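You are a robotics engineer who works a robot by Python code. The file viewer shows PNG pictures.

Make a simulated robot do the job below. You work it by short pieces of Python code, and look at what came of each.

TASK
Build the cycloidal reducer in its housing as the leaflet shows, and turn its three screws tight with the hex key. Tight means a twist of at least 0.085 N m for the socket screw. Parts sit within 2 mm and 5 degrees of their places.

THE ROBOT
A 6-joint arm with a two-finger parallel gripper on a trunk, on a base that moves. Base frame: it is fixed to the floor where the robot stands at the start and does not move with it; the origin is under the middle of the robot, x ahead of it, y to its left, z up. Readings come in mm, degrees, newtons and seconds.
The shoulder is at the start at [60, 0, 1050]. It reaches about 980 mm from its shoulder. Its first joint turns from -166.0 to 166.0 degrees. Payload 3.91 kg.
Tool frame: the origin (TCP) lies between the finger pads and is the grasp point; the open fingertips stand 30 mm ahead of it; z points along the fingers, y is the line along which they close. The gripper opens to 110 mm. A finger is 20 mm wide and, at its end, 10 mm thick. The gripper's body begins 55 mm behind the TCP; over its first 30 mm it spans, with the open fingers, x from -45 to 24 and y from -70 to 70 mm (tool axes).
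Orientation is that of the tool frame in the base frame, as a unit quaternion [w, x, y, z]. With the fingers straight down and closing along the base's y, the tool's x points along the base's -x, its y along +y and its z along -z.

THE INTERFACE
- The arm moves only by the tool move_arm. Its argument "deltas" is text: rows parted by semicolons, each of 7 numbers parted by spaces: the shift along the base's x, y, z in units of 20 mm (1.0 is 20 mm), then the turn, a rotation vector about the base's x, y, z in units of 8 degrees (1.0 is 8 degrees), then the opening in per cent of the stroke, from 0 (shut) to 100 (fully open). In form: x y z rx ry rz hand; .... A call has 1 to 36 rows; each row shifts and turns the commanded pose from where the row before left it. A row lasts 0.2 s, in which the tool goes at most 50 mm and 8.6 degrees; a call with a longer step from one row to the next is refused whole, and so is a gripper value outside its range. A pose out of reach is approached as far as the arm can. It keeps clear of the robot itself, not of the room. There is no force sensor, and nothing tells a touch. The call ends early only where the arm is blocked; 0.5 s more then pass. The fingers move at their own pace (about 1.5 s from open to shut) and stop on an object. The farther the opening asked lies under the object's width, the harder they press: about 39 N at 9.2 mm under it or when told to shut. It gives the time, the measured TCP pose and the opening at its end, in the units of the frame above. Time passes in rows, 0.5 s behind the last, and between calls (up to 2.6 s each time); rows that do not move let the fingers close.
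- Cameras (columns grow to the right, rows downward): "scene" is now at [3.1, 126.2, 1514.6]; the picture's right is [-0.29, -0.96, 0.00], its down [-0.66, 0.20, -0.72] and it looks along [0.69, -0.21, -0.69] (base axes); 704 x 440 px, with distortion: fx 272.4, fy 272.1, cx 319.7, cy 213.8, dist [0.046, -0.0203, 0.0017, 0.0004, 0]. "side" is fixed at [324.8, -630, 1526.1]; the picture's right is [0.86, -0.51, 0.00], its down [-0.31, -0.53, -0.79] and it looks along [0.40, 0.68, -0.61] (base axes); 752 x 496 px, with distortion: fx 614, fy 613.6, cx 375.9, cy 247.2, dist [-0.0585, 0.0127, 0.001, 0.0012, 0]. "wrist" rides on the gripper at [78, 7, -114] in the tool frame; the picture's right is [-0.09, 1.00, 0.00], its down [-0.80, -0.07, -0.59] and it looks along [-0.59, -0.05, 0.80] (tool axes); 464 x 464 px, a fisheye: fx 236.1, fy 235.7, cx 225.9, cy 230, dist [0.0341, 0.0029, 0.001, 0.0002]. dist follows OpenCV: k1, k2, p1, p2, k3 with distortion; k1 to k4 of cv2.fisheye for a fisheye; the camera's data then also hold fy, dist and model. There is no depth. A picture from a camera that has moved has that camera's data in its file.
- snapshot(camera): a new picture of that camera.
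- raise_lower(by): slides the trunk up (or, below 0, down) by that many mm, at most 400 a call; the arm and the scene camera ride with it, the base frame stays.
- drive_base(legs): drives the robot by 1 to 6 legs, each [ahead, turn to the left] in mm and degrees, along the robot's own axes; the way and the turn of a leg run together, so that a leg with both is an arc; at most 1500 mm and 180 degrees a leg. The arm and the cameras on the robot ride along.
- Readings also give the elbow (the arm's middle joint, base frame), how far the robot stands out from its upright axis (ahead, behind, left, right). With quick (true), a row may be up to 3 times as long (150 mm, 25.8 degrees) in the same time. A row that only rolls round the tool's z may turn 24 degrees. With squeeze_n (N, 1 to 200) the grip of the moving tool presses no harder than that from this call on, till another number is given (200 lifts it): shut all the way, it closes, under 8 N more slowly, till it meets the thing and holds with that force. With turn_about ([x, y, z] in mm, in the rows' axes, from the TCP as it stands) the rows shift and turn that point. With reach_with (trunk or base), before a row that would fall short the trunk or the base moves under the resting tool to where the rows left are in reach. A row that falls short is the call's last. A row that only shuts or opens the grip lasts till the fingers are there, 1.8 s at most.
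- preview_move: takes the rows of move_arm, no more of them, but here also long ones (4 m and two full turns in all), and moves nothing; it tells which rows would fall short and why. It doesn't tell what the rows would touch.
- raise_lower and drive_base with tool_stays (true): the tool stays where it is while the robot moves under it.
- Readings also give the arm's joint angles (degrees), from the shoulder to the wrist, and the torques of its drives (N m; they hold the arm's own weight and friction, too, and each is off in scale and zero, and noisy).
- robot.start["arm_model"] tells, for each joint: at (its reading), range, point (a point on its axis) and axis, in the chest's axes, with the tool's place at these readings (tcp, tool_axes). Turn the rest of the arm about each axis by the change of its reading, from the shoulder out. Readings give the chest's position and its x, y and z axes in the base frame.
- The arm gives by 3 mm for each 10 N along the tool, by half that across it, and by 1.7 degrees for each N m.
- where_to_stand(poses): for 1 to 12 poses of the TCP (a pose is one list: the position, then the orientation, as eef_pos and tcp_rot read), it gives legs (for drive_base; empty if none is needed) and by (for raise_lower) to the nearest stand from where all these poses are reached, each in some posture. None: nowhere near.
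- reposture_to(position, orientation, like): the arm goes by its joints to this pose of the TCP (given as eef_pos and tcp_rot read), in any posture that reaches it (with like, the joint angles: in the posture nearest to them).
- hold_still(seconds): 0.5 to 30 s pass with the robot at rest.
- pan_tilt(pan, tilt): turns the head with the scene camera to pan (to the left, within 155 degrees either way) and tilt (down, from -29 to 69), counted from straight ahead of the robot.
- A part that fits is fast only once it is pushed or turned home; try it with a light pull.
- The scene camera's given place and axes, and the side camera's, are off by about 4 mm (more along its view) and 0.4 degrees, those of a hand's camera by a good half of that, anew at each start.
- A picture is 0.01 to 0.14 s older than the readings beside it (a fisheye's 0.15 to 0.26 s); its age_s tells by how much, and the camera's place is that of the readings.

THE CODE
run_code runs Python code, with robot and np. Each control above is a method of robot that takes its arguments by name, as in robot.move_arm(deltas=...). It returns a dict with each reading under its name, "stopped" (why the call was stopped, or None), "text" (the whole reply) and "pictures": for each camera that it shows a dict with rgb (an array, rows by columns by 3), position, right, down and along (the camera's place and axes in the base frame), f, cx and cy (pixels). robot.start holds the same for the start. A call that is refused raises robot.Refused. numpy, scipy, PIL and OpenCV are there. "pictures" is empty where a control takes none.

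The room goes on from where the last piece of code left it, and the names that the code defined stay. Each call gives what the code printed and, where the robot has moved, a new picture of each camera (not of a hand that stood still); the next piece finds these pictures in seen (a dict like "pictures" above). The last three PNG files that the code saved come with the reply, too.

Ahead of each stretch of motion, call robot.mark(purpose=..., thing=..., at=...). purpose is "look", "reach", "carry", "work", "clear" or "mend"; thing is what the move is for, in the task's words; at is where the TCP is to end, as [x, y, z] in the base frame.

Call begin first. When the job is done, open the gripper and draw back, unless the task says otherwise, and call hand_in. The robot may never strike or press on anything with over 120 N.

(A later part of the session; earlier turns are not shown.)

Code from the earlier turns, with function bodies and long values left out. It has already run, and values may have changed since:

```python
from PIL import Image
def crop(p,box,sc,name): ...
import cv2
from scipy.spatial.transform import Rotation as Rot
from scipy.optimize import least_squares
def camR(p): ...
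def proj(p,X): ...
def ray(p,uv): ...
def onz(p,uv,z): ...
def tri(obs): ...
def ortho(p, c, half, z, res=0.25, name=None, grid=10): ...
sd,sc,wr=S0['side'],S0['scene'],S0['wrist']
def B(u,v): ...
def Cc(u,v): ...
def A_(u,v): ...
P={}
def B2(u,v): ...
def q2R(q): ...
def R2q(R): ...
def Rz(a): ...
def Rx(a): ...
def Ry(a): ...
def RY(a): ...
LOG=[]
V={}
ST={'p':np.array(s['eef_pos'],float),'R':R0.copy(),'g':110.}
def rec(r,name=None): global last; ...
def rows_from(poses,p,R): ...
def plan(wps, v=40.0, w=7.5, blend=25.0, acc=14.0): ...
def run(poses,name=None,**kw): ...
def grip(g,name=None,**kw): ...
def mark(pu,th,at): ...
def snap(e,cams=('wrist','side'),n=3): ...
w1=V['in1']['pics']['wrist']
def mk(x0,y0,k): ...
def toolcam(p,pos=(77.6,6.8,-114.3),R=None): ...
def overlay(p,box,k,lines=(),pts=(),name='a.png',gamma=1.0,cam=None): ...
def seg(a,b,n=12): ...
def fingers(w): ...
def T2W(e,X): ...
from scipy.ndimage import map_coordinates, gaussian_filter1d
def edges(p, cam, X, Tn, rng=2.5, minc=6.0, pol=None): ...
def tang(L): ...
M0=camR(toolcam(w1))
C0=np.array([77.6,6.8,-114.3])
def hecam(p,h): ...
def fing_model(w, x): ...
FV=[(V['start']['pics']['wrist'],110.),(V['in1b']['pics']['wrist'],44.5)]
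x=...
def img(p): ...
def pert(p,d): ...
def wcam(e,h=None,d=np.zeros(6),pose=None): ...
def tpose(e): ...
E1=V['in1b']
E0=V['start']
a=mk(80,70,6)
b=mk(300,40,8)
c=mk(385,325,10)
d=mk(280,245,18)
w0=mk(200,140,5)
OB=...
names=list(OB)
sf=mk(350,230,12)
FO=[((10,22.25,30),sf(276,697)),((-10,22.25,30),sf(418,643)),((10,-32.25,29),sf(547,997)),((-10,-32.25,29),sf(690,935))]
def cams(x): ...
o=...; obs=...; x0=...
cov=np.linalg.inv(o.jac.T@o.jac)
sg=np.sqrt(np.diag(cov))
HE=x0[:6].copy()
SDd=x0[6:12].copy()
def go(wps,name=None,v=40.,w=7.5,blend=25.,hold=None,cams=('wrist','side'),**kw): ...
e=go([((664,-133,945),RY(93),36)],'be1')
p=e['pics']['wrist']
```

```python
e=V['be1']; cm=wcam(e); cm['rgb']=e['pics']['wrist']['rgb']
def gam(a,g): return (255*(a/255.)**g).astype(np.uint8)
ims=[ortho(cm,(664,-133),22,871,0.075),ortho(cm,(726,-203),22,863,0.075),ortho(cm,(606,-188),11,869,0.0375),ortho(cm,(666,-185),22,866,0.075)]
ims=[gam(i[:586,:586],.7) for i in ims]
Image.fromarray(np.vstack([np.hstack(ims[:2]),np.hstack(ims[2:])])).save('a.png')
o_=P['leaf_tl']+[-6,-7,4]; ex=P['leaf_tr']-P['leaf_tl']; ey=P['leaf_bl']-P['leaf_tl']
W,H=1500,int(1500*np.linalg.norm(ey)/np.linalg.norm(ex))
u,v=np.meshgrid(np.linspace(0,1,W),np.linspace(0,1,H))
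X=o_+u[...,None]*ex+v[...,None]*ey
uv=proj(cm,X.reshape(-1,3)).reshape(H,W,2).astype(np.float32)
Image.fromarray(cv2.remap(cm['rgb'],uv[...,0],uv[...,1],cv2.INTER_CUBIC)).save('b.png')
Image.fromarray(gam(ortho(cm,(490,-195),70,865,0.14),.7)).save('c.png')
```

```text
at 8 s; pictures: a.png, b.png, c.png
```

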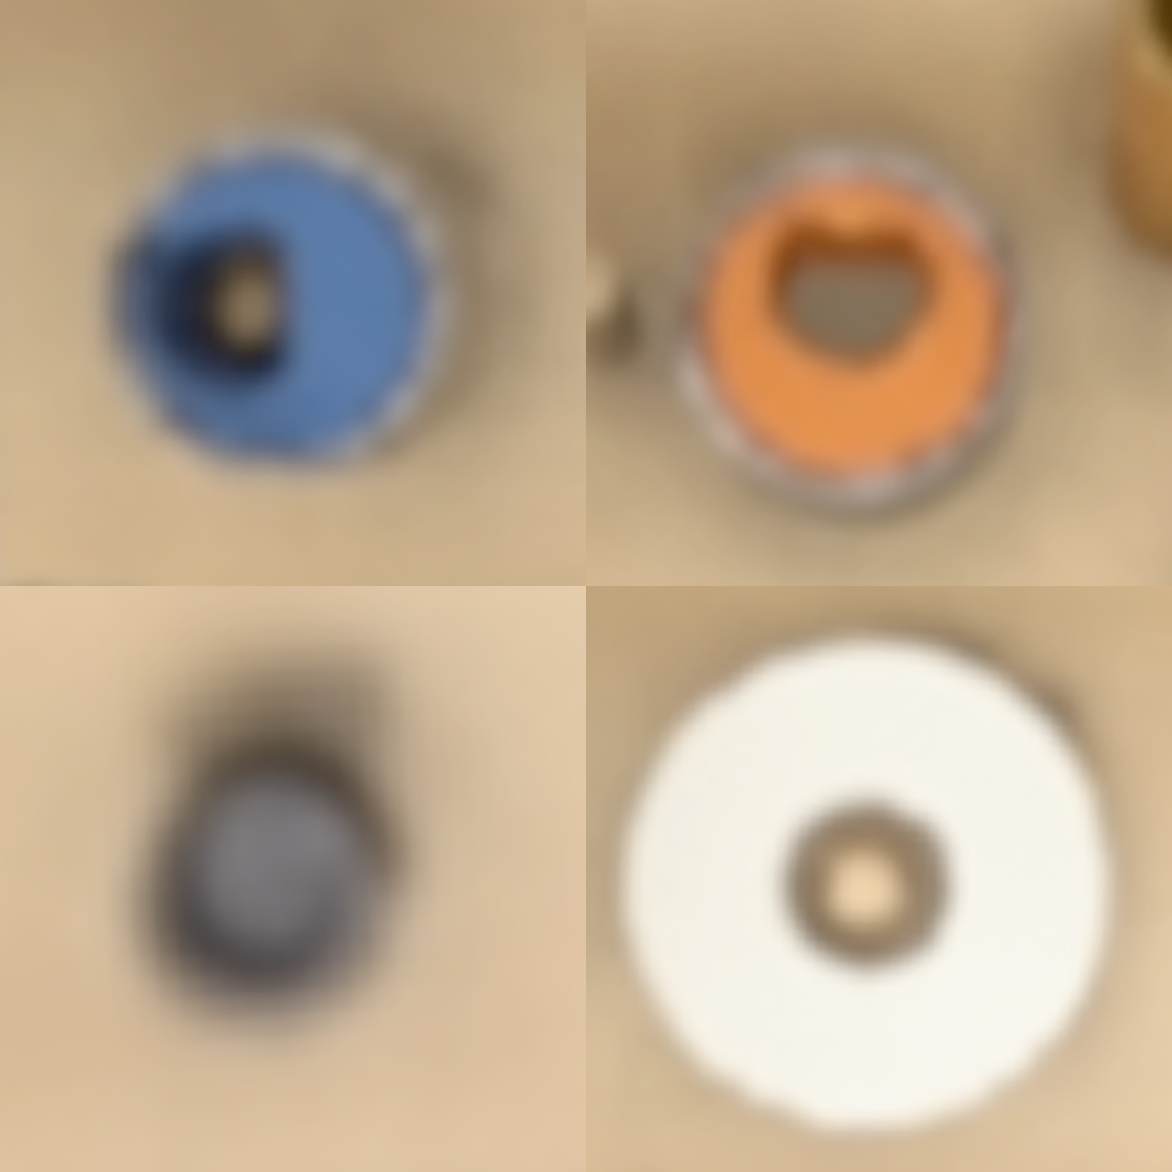

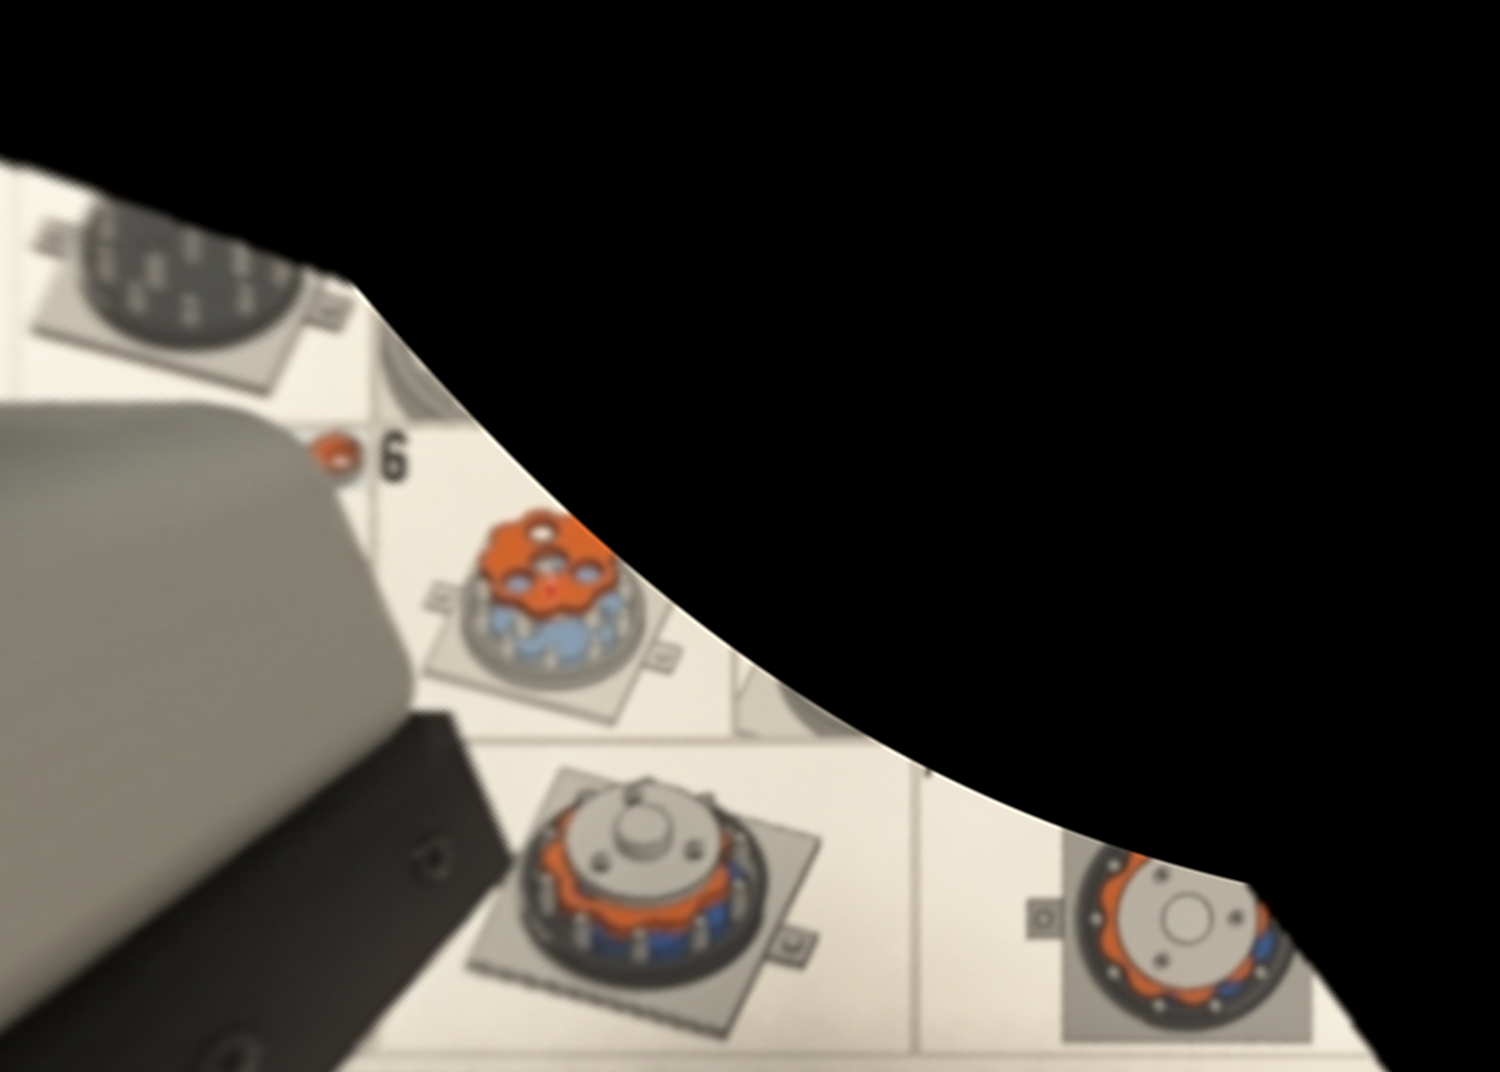

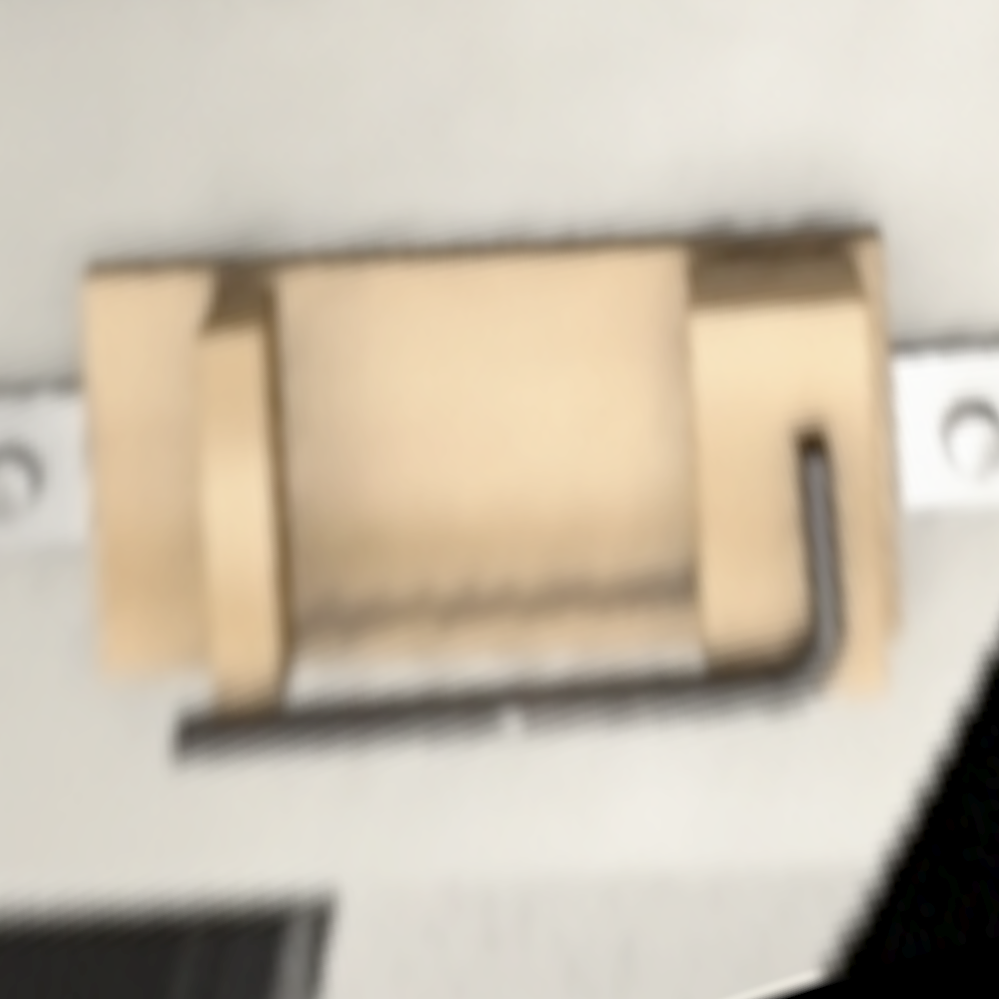

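```python
PM={}; PR={}
def par(n,v,sig,keep=False):
    v=np.atleast_1d(np.array(v,float)); 
    if keep and n in PM: return
    PM[n]=v.copy(); PR[n]=(v.copy(),np.broadcast_to(np.array(sig,float),v.shape).copy())
class Trk(dict):
    def __init__(s,d): s.d=d; s.used=set()
    def __getitem__(s,k): s.used.add(k); return s.d[k]
CUR={}; OBS={}; PTS={}; XR={}
par('he',np.zeros(6),[2.5]*3+[.25]*3); PM['he']=HE.copy()
par('sd',np.zeros(6),[4]*3+[.4]*3); PM['sd']=SDd.copy()
def addview(n,sp=.5,sr=.12):
    par('v_'+n,np.zeros(6),[sp]*3+[sr]*3,keep=True); V[n]['tp']=tpose(V[n])
def pose(n,m=PM):
    d=m['v_'+n]; tp,tR=V[n]['tp']; return tp+d[:3],Rot.from_rotvec(d[3:6],degrees=True).as_matrix()@tR
def camof(v,m=PM):
    n,k=v
    if k=='wrist': return wcam(V[n],m['he'],pose=pose(n,m))
    if k=='side': return pert(V[n]['pics']['side'],m['sd'])
def curve(c,v,m=PM):
    f,frame=CUR[c]; X=f(m,V[v[0]]) if frame!='w' else f(m)
    if frame=='t': tp,tR=pose(v[0],m); X=X@tR.T+tp
    return X
def circ(c,r,n=36,a0=0,a1=360,R=None):
    a=np.radians(np.linspace(a0,a1,n,endpoint=(a1-a0)%360!=0)); X=np.stack([r*np.cos(a),r*np.sin(a),0*a],1)
    return (X if R is None else X@R.T)+np.array(c,float)
def handmask(v,margin=2.5):
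    e=V[v[0]]; p=e['pics'][v[1]]; H,W=p['rgb'].shape[:2]; M=np.zeros((H*4,W*4),np.uint8); cam=camof(v); tp,tR=pose(v[0]); w=e['w']
    def box(xs,ys,zs):
        g=np.array([(x,y,z) for x in np.linspace(*xs,3) for y in np.linspace(*ys,3) for z in np.linspace(*zs,3)])
        uv=proj(cam,g@tR.T+tp); cv2.fillConvexPoly(M,cv2.convexHull(((uv+.5)*4).astype(np.int32)),255)
    for sg in (-1,1):
        box((-10,10),(sg*w/2,sg*(w/2+10)),(0,30)); box((-10,10),(sg*w/2,sg*(w/2+17)),(-55,2))
    if v[1]=='wrist':
        cv2.fillPoly(M,[np.array([(78,270),(368,254),(464,330),(464,464),(0,464),(0,330)])*4],255)
        yy,xx=np.mgrid[:H*4,:W*4]; M[np.hypot(xx/4-226,yy/4-230)>262]=255
    else:
        box((-45,26),(-72,72),(-130,-55)); box((-45,45),(-45,45),(-260,-130)); box((55,100),(-15,28),(-140,-95))
    k=int(margin*4)*2+1
    return cv2.dilate(M,cv2.getStructuringElement(cv2.MORPH_ELLIPSE,(k,k)))[2::4,2::4]>0
def see(v,c,sel=None,rng=2.,sig=.3,minc=5.,pol=None,mask=True): OBS[(v,c)]=dict(sel=sel,rng=rng,sig=sig,minc=minc,pol=pol,mask=mask)
def measure(keys=None,rs=1.):
    ms={}
    for (v,c) in (keys if keys is not None else OBS):
        o=OBS[(v,c)]; X=curve(c,v); cam=camof(v); p=V[v[0]]['pics'][v[1]]
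        uv,n,st,ok=edges(p,cam,X,tang(X),o['rng']*rs,o['minc'],o['pol'])
        if o['sel'] is not None: ok&=o['sel'](X,cam) if callable(o['sel']) else o['sel']
        if o['mask']:
            if v not in ms: ms[v]=handmask(v)
            H,W=ms[v].shape; ok&=~ms[v][np.clip(uv[:,1].round().astype(int),0,H-1),np.clip(uv[:,0].round().astype(int),0,W-1)]
        o.update(uv=uv,n=n,ok=ok)
def blocks(views=None):
    B_=[]
    for (v,c),o in OBS.items():
        if (views is not None and v[0] not in views) or 'uv' not in o or not o['ok'].any(): continue
        B_.append(((v,c),lambda m,v=v,c=c,o=o:((proj(camof(v,m),curve(c,v,m))-o['uv'])*o['n']).sum(1)[o['ok']]/o['sig']))
    for (v,c),(uv,sig) in PTS.items():
        if views is not None and v[0] not in views: continue
        B_.append(((v,c),lambda m,v=v,c=c,uv=uv,sig=sig:(proj(camof(v,m),curve(c,v,m))-uv).ravel()/sig))
    for k,f in XR.items(): B_.append((k,f))
    return B_
SG={}
def solve(free=None,views=None,it=4,fixed=()):
    Bk=[]
    for k,f in blocks(views):
        t=Trk(PM); f(t); u=[n for n in t.used if (free is None or n in free) and n not in fixed]
        if u: Bk.append((k,f,u))
    ns=sorted({n for b in Bk for n in b[2]}); ix={}; N=0
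    for n in ns: ix[n]=np.arange(N,N+len(PM[n])); N+=len(PM[n])
    for _ in range(it):
        H=np.zeros((N,N)); g=np.zeros(N)
        for n in ns: H[ix[n],ix[n]]+=1/PR[n][1]**2; g[ix[n]]+=(PM[n]-PR[n][0])/PR[n][1]**2
        for k,f,u in Bk:
            r=f(PM); J=[]
            for n in u:
                for j in range(len(PM[n])):
                    old=PM[n][j]; PM[n][j]=old+1e-3; J.append((f(PM)-r)/1e-3); PM[n][j]=old
            J=np.array(J).T; w=1/(1+(r/1.5)**2) if k not in XR else np.ones(len(r)); I=np.concatenate([ix[n] for n in u])
            H[np.ix_(I,I)]+=J.T@(J*w[:,None]); g[I]+=J.T@(w*r)
        dx=-np.linalg.solve(H,g)
        for n in ns: PM[n]=PM[n]+dx[ix[n]]
    C=np.linalg.inv(H)
    for n in ns: SG[n]=np.sqrt(np.diag(C)[ix[n]])
    return ns
def fit(free=None,views=None,rounds=3,it=2,fixed=(),rs=(1.5,1,1,1,1,1)):
    for i in range(rounds):
        measure([k for k in OBS if views is None or k[0][0] in views],rs[i]); ns=solve(free,views,it,fixed)
    return ns
def show(*ns):
    for n in ns: print(n,PM[n],'+-',SG.get(n))
def report(views=None,thr=0):
    for k,f in blocks(views):
        r=f(PM)
        if k in OBS:
            r=r*OBS[k]['sig']
            if np.sqrt(np.mean(r**2))>thr: print(k,len(r),'rms %.2f'%np.sqrt(np.mean(r**2)))
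def draw(v,box,k,name='a.png',gamma=.7,extra=(),lines=True):
    L=[curve(c,vv) for (vv,c) in OBS if vv==v] if lines else []
    pts=[u for (vv,c),o in OBS.items() if vv==v and 'uv' in o for u in o['uv'][o['ok']]] if lines else []
    return overlay(V[v[0]]['pics'][v[1]],box,k,L+list(extra),pts,name,gamma,camof(v))
# models
par('fin',[.3,0],.5)
for i in range(8): CUR['fin%d'%i]=(lambda m,e,i=i:fing_model(e['w'],m['fin'])[i],'t')
def board(m,L): b=m['board']; return np.array(L,float)@Rz(b[3]).T+b[:3]
par('board',[667,-185.2,852,2.9],[5,5,5,2]); par('bsz',[100,85],2)
CUR['b_near']=(lambda m:board(m,seg((-m['bsz'][0],-78,0),(-m['bsz'][0],78,0),24)),'w')
CUR['b_far']=(lambda m:board(m,seg((m['bsz'][0],-78,0),(m['bsz'][0],78,0),24)),'w')
CUR['b_l']=(lambda m:board(m,seg((-93,m['bsz'][1],0),(93,m['bsz'][1],0),24)),'w')
CUR['b_r']=(lambda m:board(m,seg((-93,-m['bsz'][1],0),(93,-m['bsz'][1],0),24)),'w')
par('washer',[666.3,-185.1,866],5); par('wr',[18,6],1)
CUR['wash_o']=(lambda m:circ(m['washer'],m['wr'][0]),'w'); CUR['wash_i']=(lambda m:circ(m['washer'],m['wr'][1],18),'w')
par('becc',[664,-132,871,-87],[5,5,5,20]); par('oecc',[725.3,-201,863,0],[5,5,5,20]); par('ec',[11.2,6,2.6,4.2],[1,.5,1,1])
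def eccurves(nm,get,frame,sgn):
    # local x = direction of the flat; hole centre at -sgn*e
    def wrap(f):
        if frame=='w': return lambda m:(lambda c,R:f(m)@R.T+c)(*get(m))
        return lambda m,e:(lambda c,R:f(m)@R.T+c)(*get(m))
    CUR[nm+'_o']=(wrap(lambda m:circ((0,0,0),m['ec'][0])),frame)
    CUR[nm+'_h']=(wrap(lambda m:circ((-sgn*m['ec'][2],0,0),m['ec'][1],16,62,298)),frame)
    CUR[nm+'_f']=(wrap(lambda m:seg((-sgn*m['ec'][2]+m['ec'][3],-2.8,0),(-sgn*m['ec'][2]+m['ec'][3],2.8,0),6)),frame)
eccurves('becc',lambda m:(m['becc'][:3],Rz(m['becc'][3])),'w',1); eccurves('oecc',lambda m:(m['oecc'][:3],Rz(m['oecc'][3])),'w',-1)
for n in ('start','in1b','be1'): addview(n)
cm=camof(('be1','wrist')); f_=mk(90,40,4.8)
for n,uv in {'bush1':f_(236,554),'bush2':f_(108,140),'bush3':f_(368,27)}.items(): par(n,onz(cm,uv,884.5)[0],5); CUR[n]=(lambda m,n=n:circ(m[n],m['bur'][0],16),'w'); print(n,PM[n])
par('bur',[5.6],1)
for n in ('start','in1b','be1'):
    for i in range(8): see((n,'wrist'),'fin%d'%i,mask=False,sig=.6)
for v in [('in1b','wrist'),('be1','wrist'),('start','side')]:
    for c in ['b_near','b_far','b_l','b_r','wash_o','wash_i']:
        if v[1]=='side' and c in ('b_near','b_r'): continue
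        see(v,c,sig=.4 if c[0]=='b' else .3,sel=(lambda X,cam:(X-X.mean(0))@(cam['position']-X.mean(0))<0) if (v[1]=='side' and c=='wash_o') else None)
for v in [('start','wrist')]:
    for c in ['b_near','b_l','b_r']: see(v,c,sig=.4)
ns=fit(); show(*ns); report()
draw(('be1','wrist'),(80,0,350,230),5,extra=[curve(c,('be1','wrist')) for c in CUR if 'ecc' in c or 'bush' in c]); draw(('in1b','wrist'),(80,70,290,280),6,'b.png',extra=[curve(c,('be1','wrist')) for c in CUR if 'ecc' in c or 'bush' in c]);
```

```text
bush1 [ 728.74 -158.83  884.5 ]
bush2 [ 738.5  -227.67  884.5 ]
bush3 [ 697.5  -237.42  884.5 ]
board [ 665.75 -184.59  854.55    2.71] +- [0.47 0.4  0.81 0.11]
bsz [99.52 84.6 ] +- [0.28 0.23]
fin [0.55 0.18] +- [0.07 0.12]
he [ 1.05  2.2   2.15  0.03 -0.   -0.17] +- [0.28 0.23 0.38 0.07 0.1  0.08]
sd [-1.2  -0.7  -0.79 -0.12  0.13  0.18] +- [2.22 2.38 2.82 0.15 0.14 0.15]
v_be1 [ 0.35 -0.4  -0.26 -0.03 -0.05 -0.03] +- [0.41 0.39 0.4  0.1  0.09 0.09]
v_in1b [-0.48  0.25  0.32  0.09 -0.03  0.03] +- [0.38 0.39 0.39 0.1  0.1  0.09]
v_start [ 0.16  0.15 -0.08  0.04 -0.03  0.03] +- [0.48 0.47 0.47 0.1  0.09 0.1 ]
washer [ 665.88 -184.76  866.43] +- [0.44 0.38 0.74]
wr [17.82  6.49] +- [0.06 0.05]
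(('start', 'wrist'), 'fin0') 13 rms 0.28
(('start', 'wrist'), 'fin1') 6 rms 0.14
(('start', 'wrist'), 'fin2') 4 rms 0.14
(('start', 'wrist'), 'fin3') 6 rms 0.88
(('start', 'wrist'), 'fin4') 13 rms 0.39
(('start', 'wrist'), 'fin5') 6 rms 0.27
(('start', 'wrist'), 'fin6') 4 rms 0.09
(('start', 'wrist'), 'fin7') 6 rms 0.58
(('in1b', 'wrist'), 'fin0') 13 rms 0.19
(('in1b', 'wrist'), 'fin1') 6 rms 0.11
(('in1b', 'wrist'), 'fin2') 4 rms 0.50
(('in1b', 'wrist'), 'fin3') 6 rms 0.19
(('in1b', 'wrist'), 'fin4') 13 rms 0.35
(('in1b', 'wrist'), 'fin5') 6 rms 0.37
(('in1b', 'wrist'), 'fin6') 4 rms 0.17
(('in1b', 'wrist'), 'fin7') 6 rms 0.52
(('be1', 'wrist'), 'fin0') 13 rms 0.21
(('be1', 'wrist'), 'fin1') 6 rms 0.10
(('be1', 'wrist'), 'fin2') 4 rms 0.20
(('be1', 'wrist'), 'fin3') 6 rms 0.41
(('be1', 'wrist'), 'fin4') 13 rms 0.39
(('be1', 'wrist'), 'fin5') 6 rms 0.36
(('be1', 'wrist'), 'fin6') 4 rms 0.20
(('be1', 'wrist'), 'fin7') 6 rms 0.62
(('in1b', 'wrist'), 'b_near') 24 rms 0.15
(('in1b', 'wrist'), 'b_far') 12 rms 0.19
(('in1b', 'wrist'), 'b_l') 23 rms 0.45
(('in1b', 'wrist'), 'b_r') 23 rms 0.43
(('in1b', 'wrist'), 'wash_o') 29 rms 0.14
(('in1b', 'wrist'), 'wash_i') 18 rms 0.11
(('be1', 'wrist'), 'b_near') 24 rms 0.08
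(('be1', 'wrist'), 'b_far') 24 rms 0.12
(('be1', 'wrist'), 'b_l') 17 rms 0.25
(('be1', 'wrist'), 'b_r') 24 rms 0.20
(('be1', 'wrist'), 'wash_o') 36 rms 0.13
(('be1', 'wrist'), 'wash_i') 18 rms 0.09
(('start', 'side'), 'b_far') 24 rms 0.38
(('start', 'side'), 'b_l') 24 rms 0.11
(('start', 'side'), 'wash_o') 18 rms 0.11
(('start', 'side'), 'wash_i') 18 rms 0.08
(('start', 'wrist'), 'b_near') 22 rms 0.11
(('start', 'wrist'), 'b_l') 14 rms 0.32
(('start', 'wrist'), 'b_r') 11 rms 0.53
at 8 s; pictures: a.png, b.png
```

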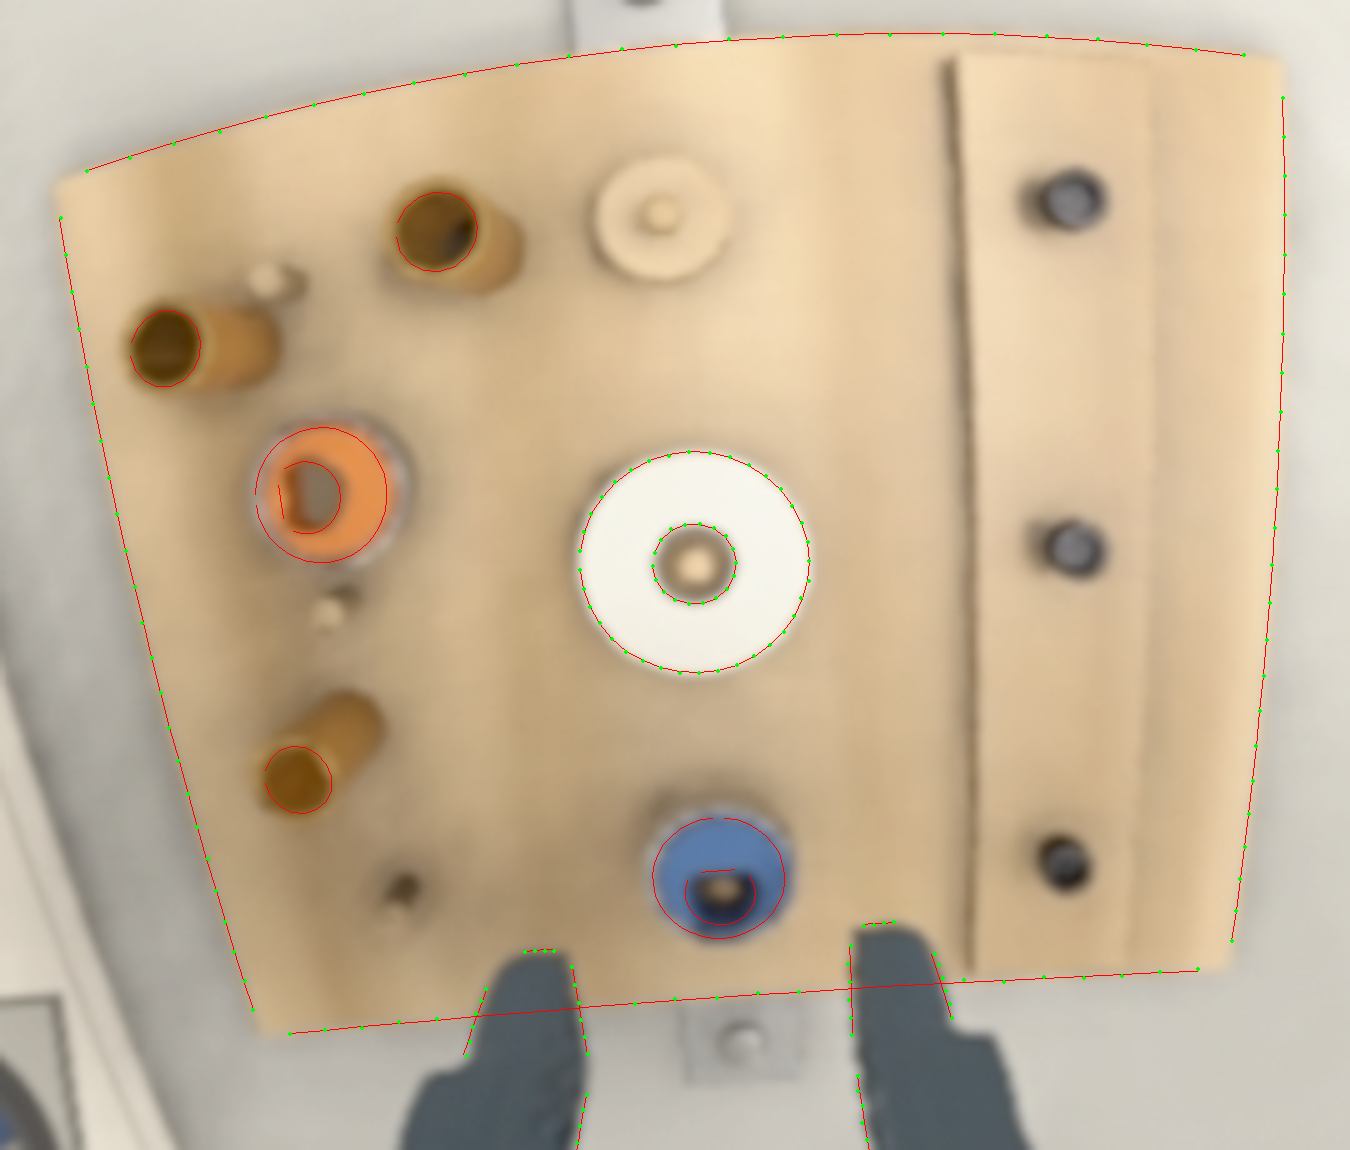

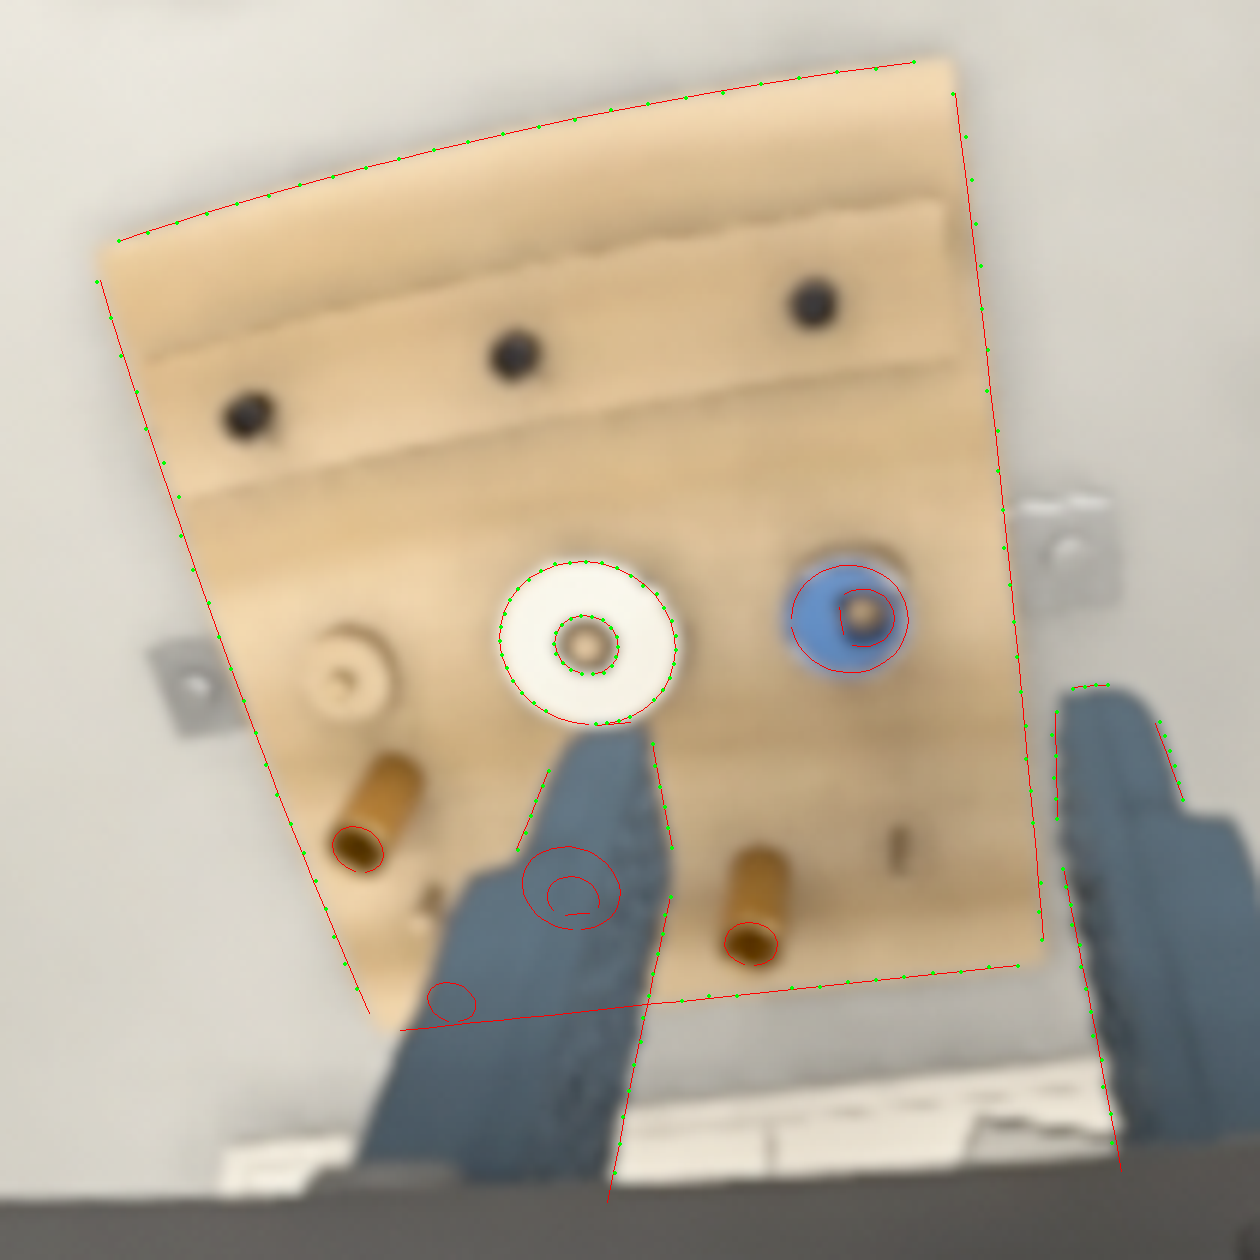

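```python
GAM=1.7
def img(p):
    a=p['f32'] if 'f32' in p else p['rgb'].astype(np.float32)
    return 255*(a/255.)**GAM
for e in LOG:
    for p in e['pics'].values(): p.pop('spl',None)
PR['bsz']=(np.array([100.,85.]),np.array([.3,.3]))
PM['oecc'][0]=723.8
def rad(X): 
    return X-X.mean(0)
for v in [('in1b','wrist'),('be1','wrist'),('start','side')]:
    see(v,'becc_o',pol=(.7,0,-.7)); 
    see(v,'becc_h',pol=(0,.3,.7),sel=lambda X,cam:np.ones(len(X),bool),minc=3)
    if v[1]=='wrist': see(v,'becc_f',pol=(0,.3,.7))
    if v[0]!='in1b':
        see(v,'oecc_o',pol=(-.7,0,.7)); see(v,'oecc_h',pol=(1,0,0)); see(v,'oecc_f',pol=(1,0,0))
    for n in ('bush1','bush2','bush3'): see(v,n,pol=(.7,.3,0),minc=3,sig=.4,rng=1.5)
# housing: local x towards output pin B
par('hs',[605.2,63,896.5,-87.2],[5,5,5,3]); par('hd',[30,55,-5,4,-42.5,74],[1,2,4,4,4,2]); par('hr',[5,4,5],1); par('hole',[2.3],1)
def H_(m,L): b=m['hs']; return np.array(L,float)@Rz(b[3]).T+b[:3]
def pol2(r,a,z=0): return np.array([r*np.cos(np.radians(a)),r*np.sin(np.radians(a)),z])
for i in range(3):
    CUR['op%d'%i]=(lambda m,i=i:H_(m,circ(pol2(m['hd'][0],120*i),m['hr'][0],16)),'w')
    CUR['oh%d'%i]=(lambda m,i=i:H_(m,circ(pol2(m['hd'][0],120*i),m['hole'][0],10)),'w')
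for i in range(10): CUR['rp%d'%i]=(lambda m,i=i:H_(m,circ(pol2(m['hd'][1],36*i,m['hd'][2]),m['hr'][1],12)),'w')
par('shf',[3.5,0],[1,5])
CUR['sh']=(lambda m:H_(m,circ((0,0,m['hd'][3]),m['hr'][2],14,60+m['shf'][1],300+m['shf'][1])),'w')
CUR['shf']=(lambda m:H_(m,seg((m['shf'][0],-2,m['hd'][3]),(m['shf'][0],2,m['hd'][3]),4)@Rz(m['shf'][1]).T),'w')
for i in range(4): CUR['pl%d'%i]=(lambda m,i=i:H_(m,seg((m['hd'][5],-68,m['hd'][4]),(m['hd'][5],68,m['hd'][4]),20)@Rz(90*i).T),'w')
HC=[c for c in CUR if c[:2] in('op','oh','rp','sh','pl')]
ns=fit(); show(*ns)
v=('be1','wrist'); draw(v,(120,70,260,200),9)
v=('in1b','wrist'); draw(v,(300,40,440,190),8,'b.png',extra=[curve(c,v) for c in HC])
v=('start','side'); draw(v,(240,240,380,345),9,'c.png',extra=[curve(c,v) for c in HC]);
```

```text
becc [ 667.45 -128.77  861.84  -59.85] +- [0.44 0.67 0.91 4.31]
board [ 665.92 -184.66  854.01    2.71] +- [0.43 0.4  0.63 0.11]
bsz [99.8  84.82] +- [0.18 0.15]
bur [7.82] +- [0.22]
bush1 [ 729.71 -158.33  883.15] +- [0.64 0.49 0.93]
bush2 [ 738.8  -228.27  883.54] +- [0.72 0.5  1.16]
bush3 [ 695.89 -237.31  885.23] +- [0.54 0.54 0.73]
ec [11.26  7.53  2.6   4.58] +- [0.09 0.24 0.35 0.42]
fin [0.69 0.11] +- [0.07 0.12]
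he [ 1.05  2.19  2.13  0.04  0.03 -0.19] +- [0.28 0.23 0.37 0.07 0.09 0.08]
oecc [ 720.24 -201.51  862.27   -0.03] +- [0.52 0.46 0.87 7.79]
sd [-1.82 -1.63 -0.33 -0.08  0.14  0.13] +- [2.1  2.27 2.49 0.14 0.13 0.15]
v_be1 [ 0.36 -0.39 -0.35 -0.03 -0.07 -0.02] +- [0.39 0.38 0.38 0.1  0.09 0.09]
v_in1b [-0.41  0.25  0.48  0.1  -0.04  0.03] +- [0.37 0.38 0.38 0.1  0.1  0.09]
v_start [ 0.11  0.13 -0.02  0.04 -0.02  0.03] +- [0.47 0.46 0.47 0.1  0.09 0.1 ]
washer [ 666.01 -184.84  866.06] +- [0.41 0.38 0.61]
wr [17.93  6.36] +- [0.05 0.05]
at 8 s; pictures: a.png, b.png, c.png
```

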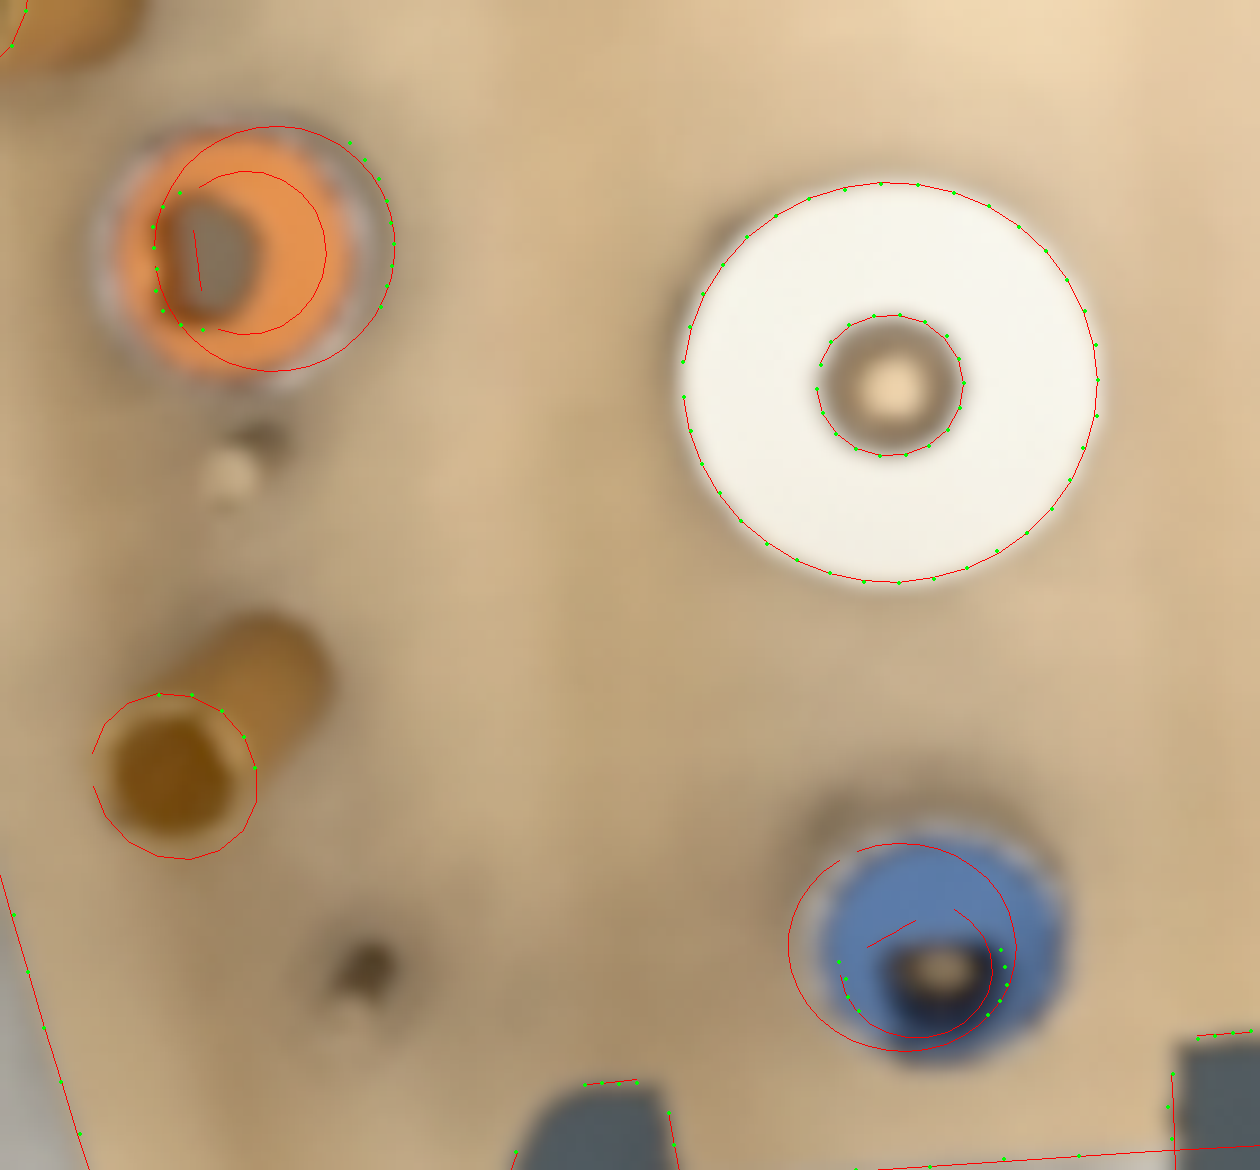

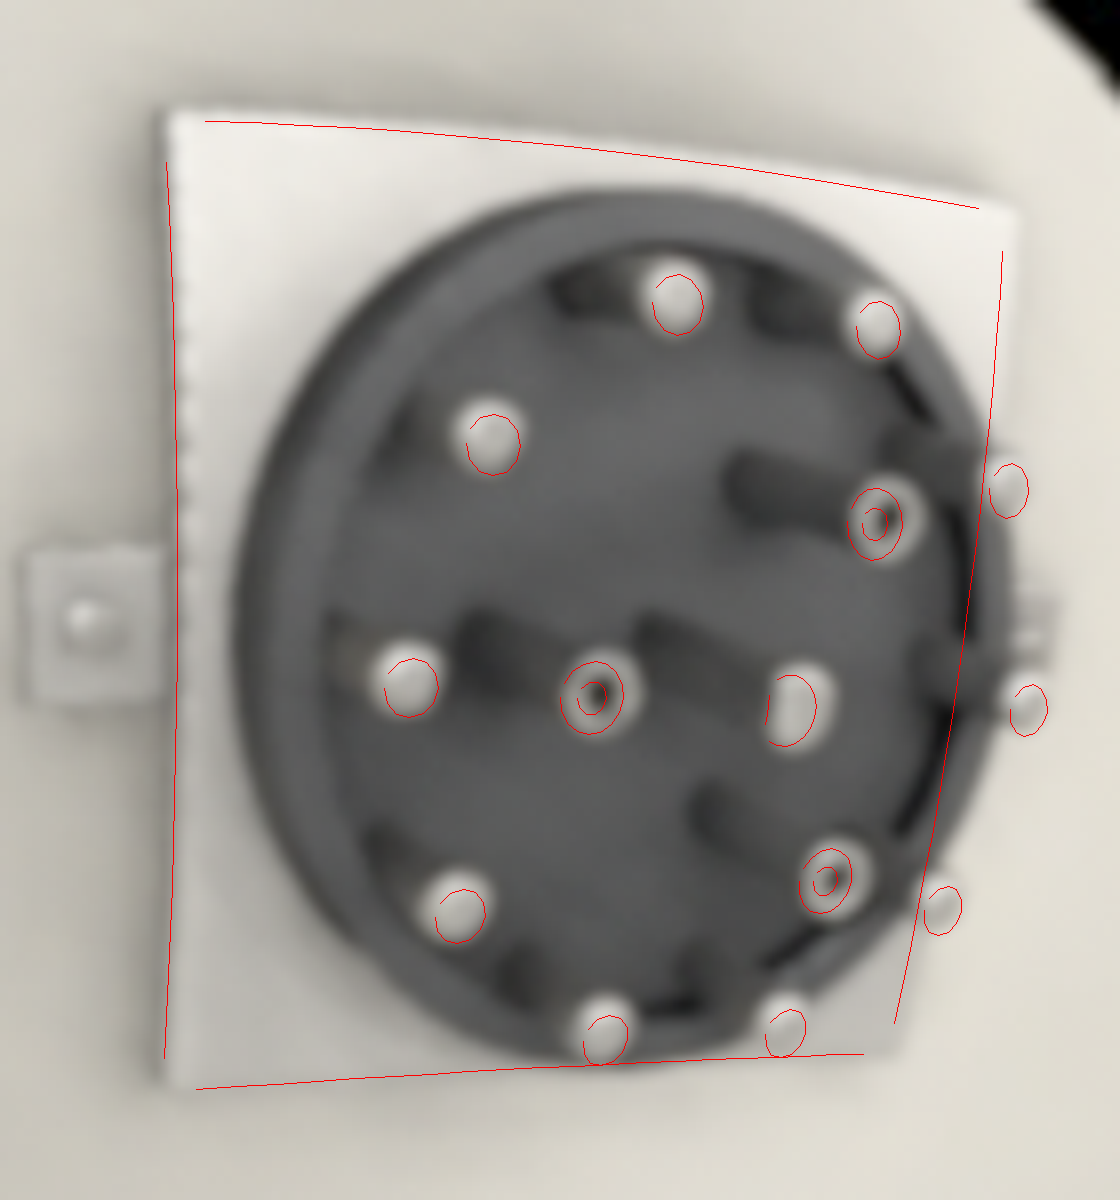

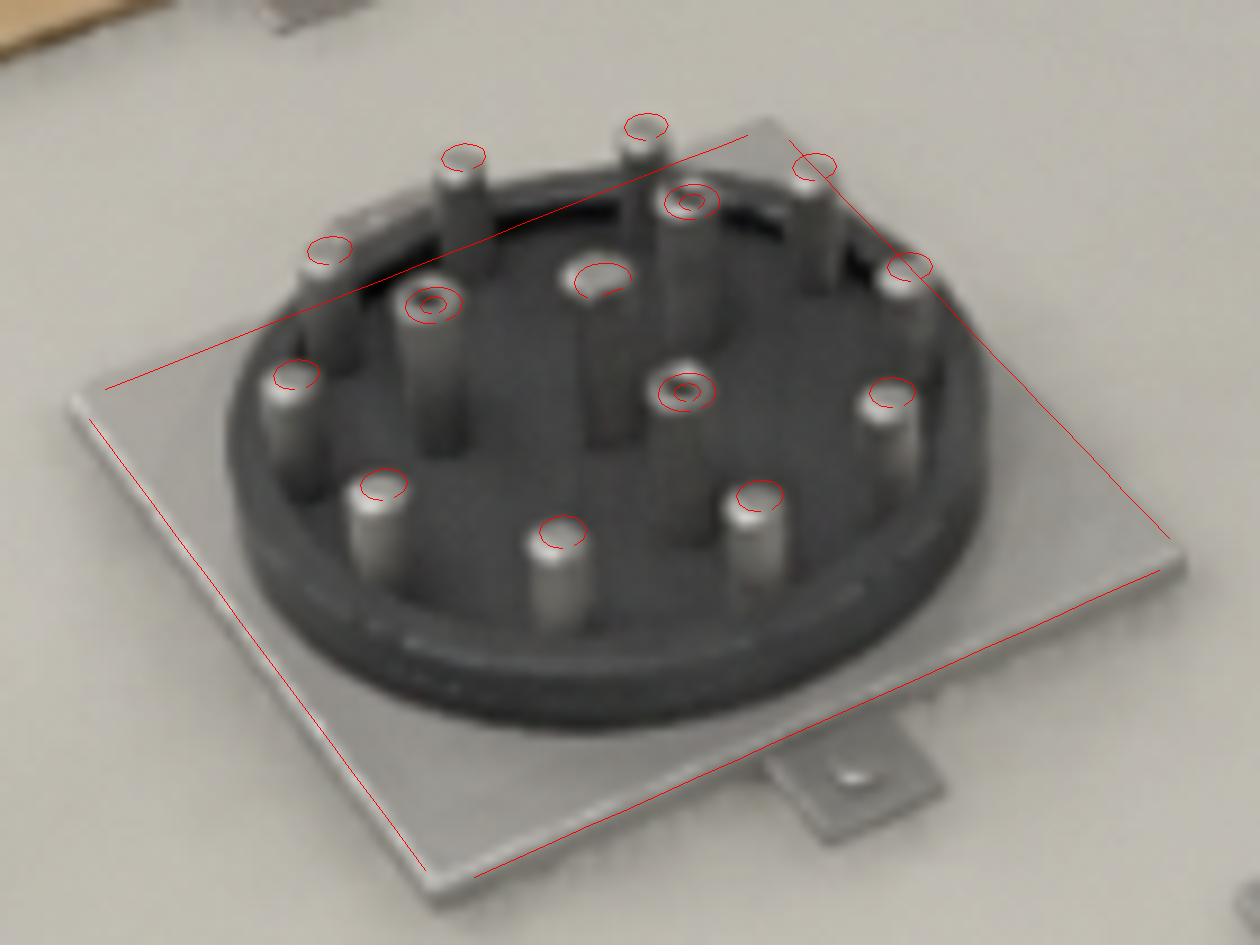

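```python
for k,o in OBS.items():
    if o['pol'] is not None: o['pol']=tuple(-x for x in o['pol'])
for n in ('becc','oecc','ec','bur','bush1','bush2','bush3'): PM[n]=PR[n][0].copy()
PM['oecc'][0]=724.2; PM['hs'][:3]=[604.2,64,896.8]; PM['hd'][:]=[30,54.5,-7,4,-41.5,75]; PM['hr'][:]=[5.5,4.5,5.5]
def notocc(X,cam):
    # plate edge points not hidden by the housing
    c=PM['hs'][:3]; ok=np.ones(len(X),bool)
    for z in (860,870,880,892):
        t=(z-X[:,2])/(cam['position'][2]-X[:,2]); Y=X+(cam['position']-X)*t[:,None]; ok&=np.hypot(*(Y[:,:2]-c[:2]).T)>(70 if z<875 else 63)
    return ok&(np.abs((X-c)@Rz(PM['hs'][3])[:,1])>13)
def farside(X,cam):
    o=X.mean(0)-PM['hs'][:3]; o[2]=0; o/=np.linalg.norm(o)
    return notocc(X,cam)&((cam['position']-X.mean(0))@o<0)
def seehousing(v,rp=True,op=True,sh=True,pl=True):
    for i in range(3):
        if op: see(v,'op%d'%i,pol=(.33,.33,.33),sig=.4,rng=1.6); see(v,'oh%d'%i,pol=(-.33,-.33,-.33),sig=.4,rng=1.2)
    for i in range(10):
        if rp: see(v,'rp%d'%i,pol=(.33,.33,.33),sig=.6,rng=1.6,minc=12)
    if sh: see(v,'sh',pol=(.33,.33,.33),sig=.4,rng=1.6); see(v,'shf',pol=(.33,.33,.33),sig=.4,rng=1.6)
    for i in range(4):
        if pl: see(v,'pl%d'%i,sel=farside,sig=.4,minc=3)
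seehousing(('in1b','wrist')); seehousing(('start','side'),rp=False)
ns=fit(rounds=4); show(*ns)
v=('be1','wrist'); draw(v,(120,70,260,200),9)
v=('in1b','wrist'); draw(v,(300,40,440,190),8,'b.png')
v=('start','side'); draw(v,(240,240,380,345),9,'c.png',extra=[curve(c,v) for c in HC]);
```

```text
becc [ 663.23 -132.46  872.14  -88.16] +- [0.38 0.37 0.59 1.62]
board [ 665.95 -184.64  853.78    2.72] +- [0.42 0.38 0.59 0.11]
bsz [99.87 84.87] +- [0.17 0.14]
bur [5.87] +- [0.04]
bush1 [ 729.53 -158.77  884.81] +- [0.48 0.42 0.67]
bush2 [ 738.76 -228.14  884.69] +- [0.53 0.43 0.73]
bush3 [ 697.71 -238.05  883.96] +- [0.46 0.4  0.65]
ec [11.65  6.13  2.52  4.37] +- [0.04 0.05 0.07 0.08]
fin [0.67 0.09] +- [0.07 0.12]
hd [ 30.2   55.45  -8.43   4.04 -40.85  74.5 ] +- [0.13 0.27 0.2  0.24 0.47 0.37]
he [ 0.95  2.2   2.17  0.05  0.06 -0.19] +- [0.26 0.22 0.37 0.07 0.09 0.08]
hole [2.39] +- [0.08]
hr [5.76 4.29 5.53] +- [0.07 0.08 0.13]
hs [604.45  64.46 896.89 -87.25] +- [0.56 0.91 1.02 0.13]
oecc [ 724.76 -200.75  862.43  -10.64] +- [0.47 0.41 0.67 2.03]
sd [-3.04 -2.99 -2.16  0.04  0.04  0.13] +- [1.75 1.6  1.87 0.11 0.1  0.12]
shf [3.93 0.51] +- [0.3  4.28]
v_be1 [ 0.31 -0.38 -0.3  -0.03 -0.1  -0.  ] +- [0.38 0.37 0.36 0.09 0.09 0.08]
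v_in1b [-0.34  0.28  0.31  0.12 -0.03  0.01] +- [0.36 0.37 0.35 0.08 0.09 0.08]
v_start [ 0.1   0.14 -0.    0.05 -0.03  0.03] +- [0.47 0.46 0.47 0.1  0.09 0.1 ]
washer [ 666.03 -184.78  865.66] +- [0.4  0.37 0.6 ]
wr [17.96  6.37] +- [0.05 0.05]
at 8 s; pictures: a.png, b.png, c.png
```

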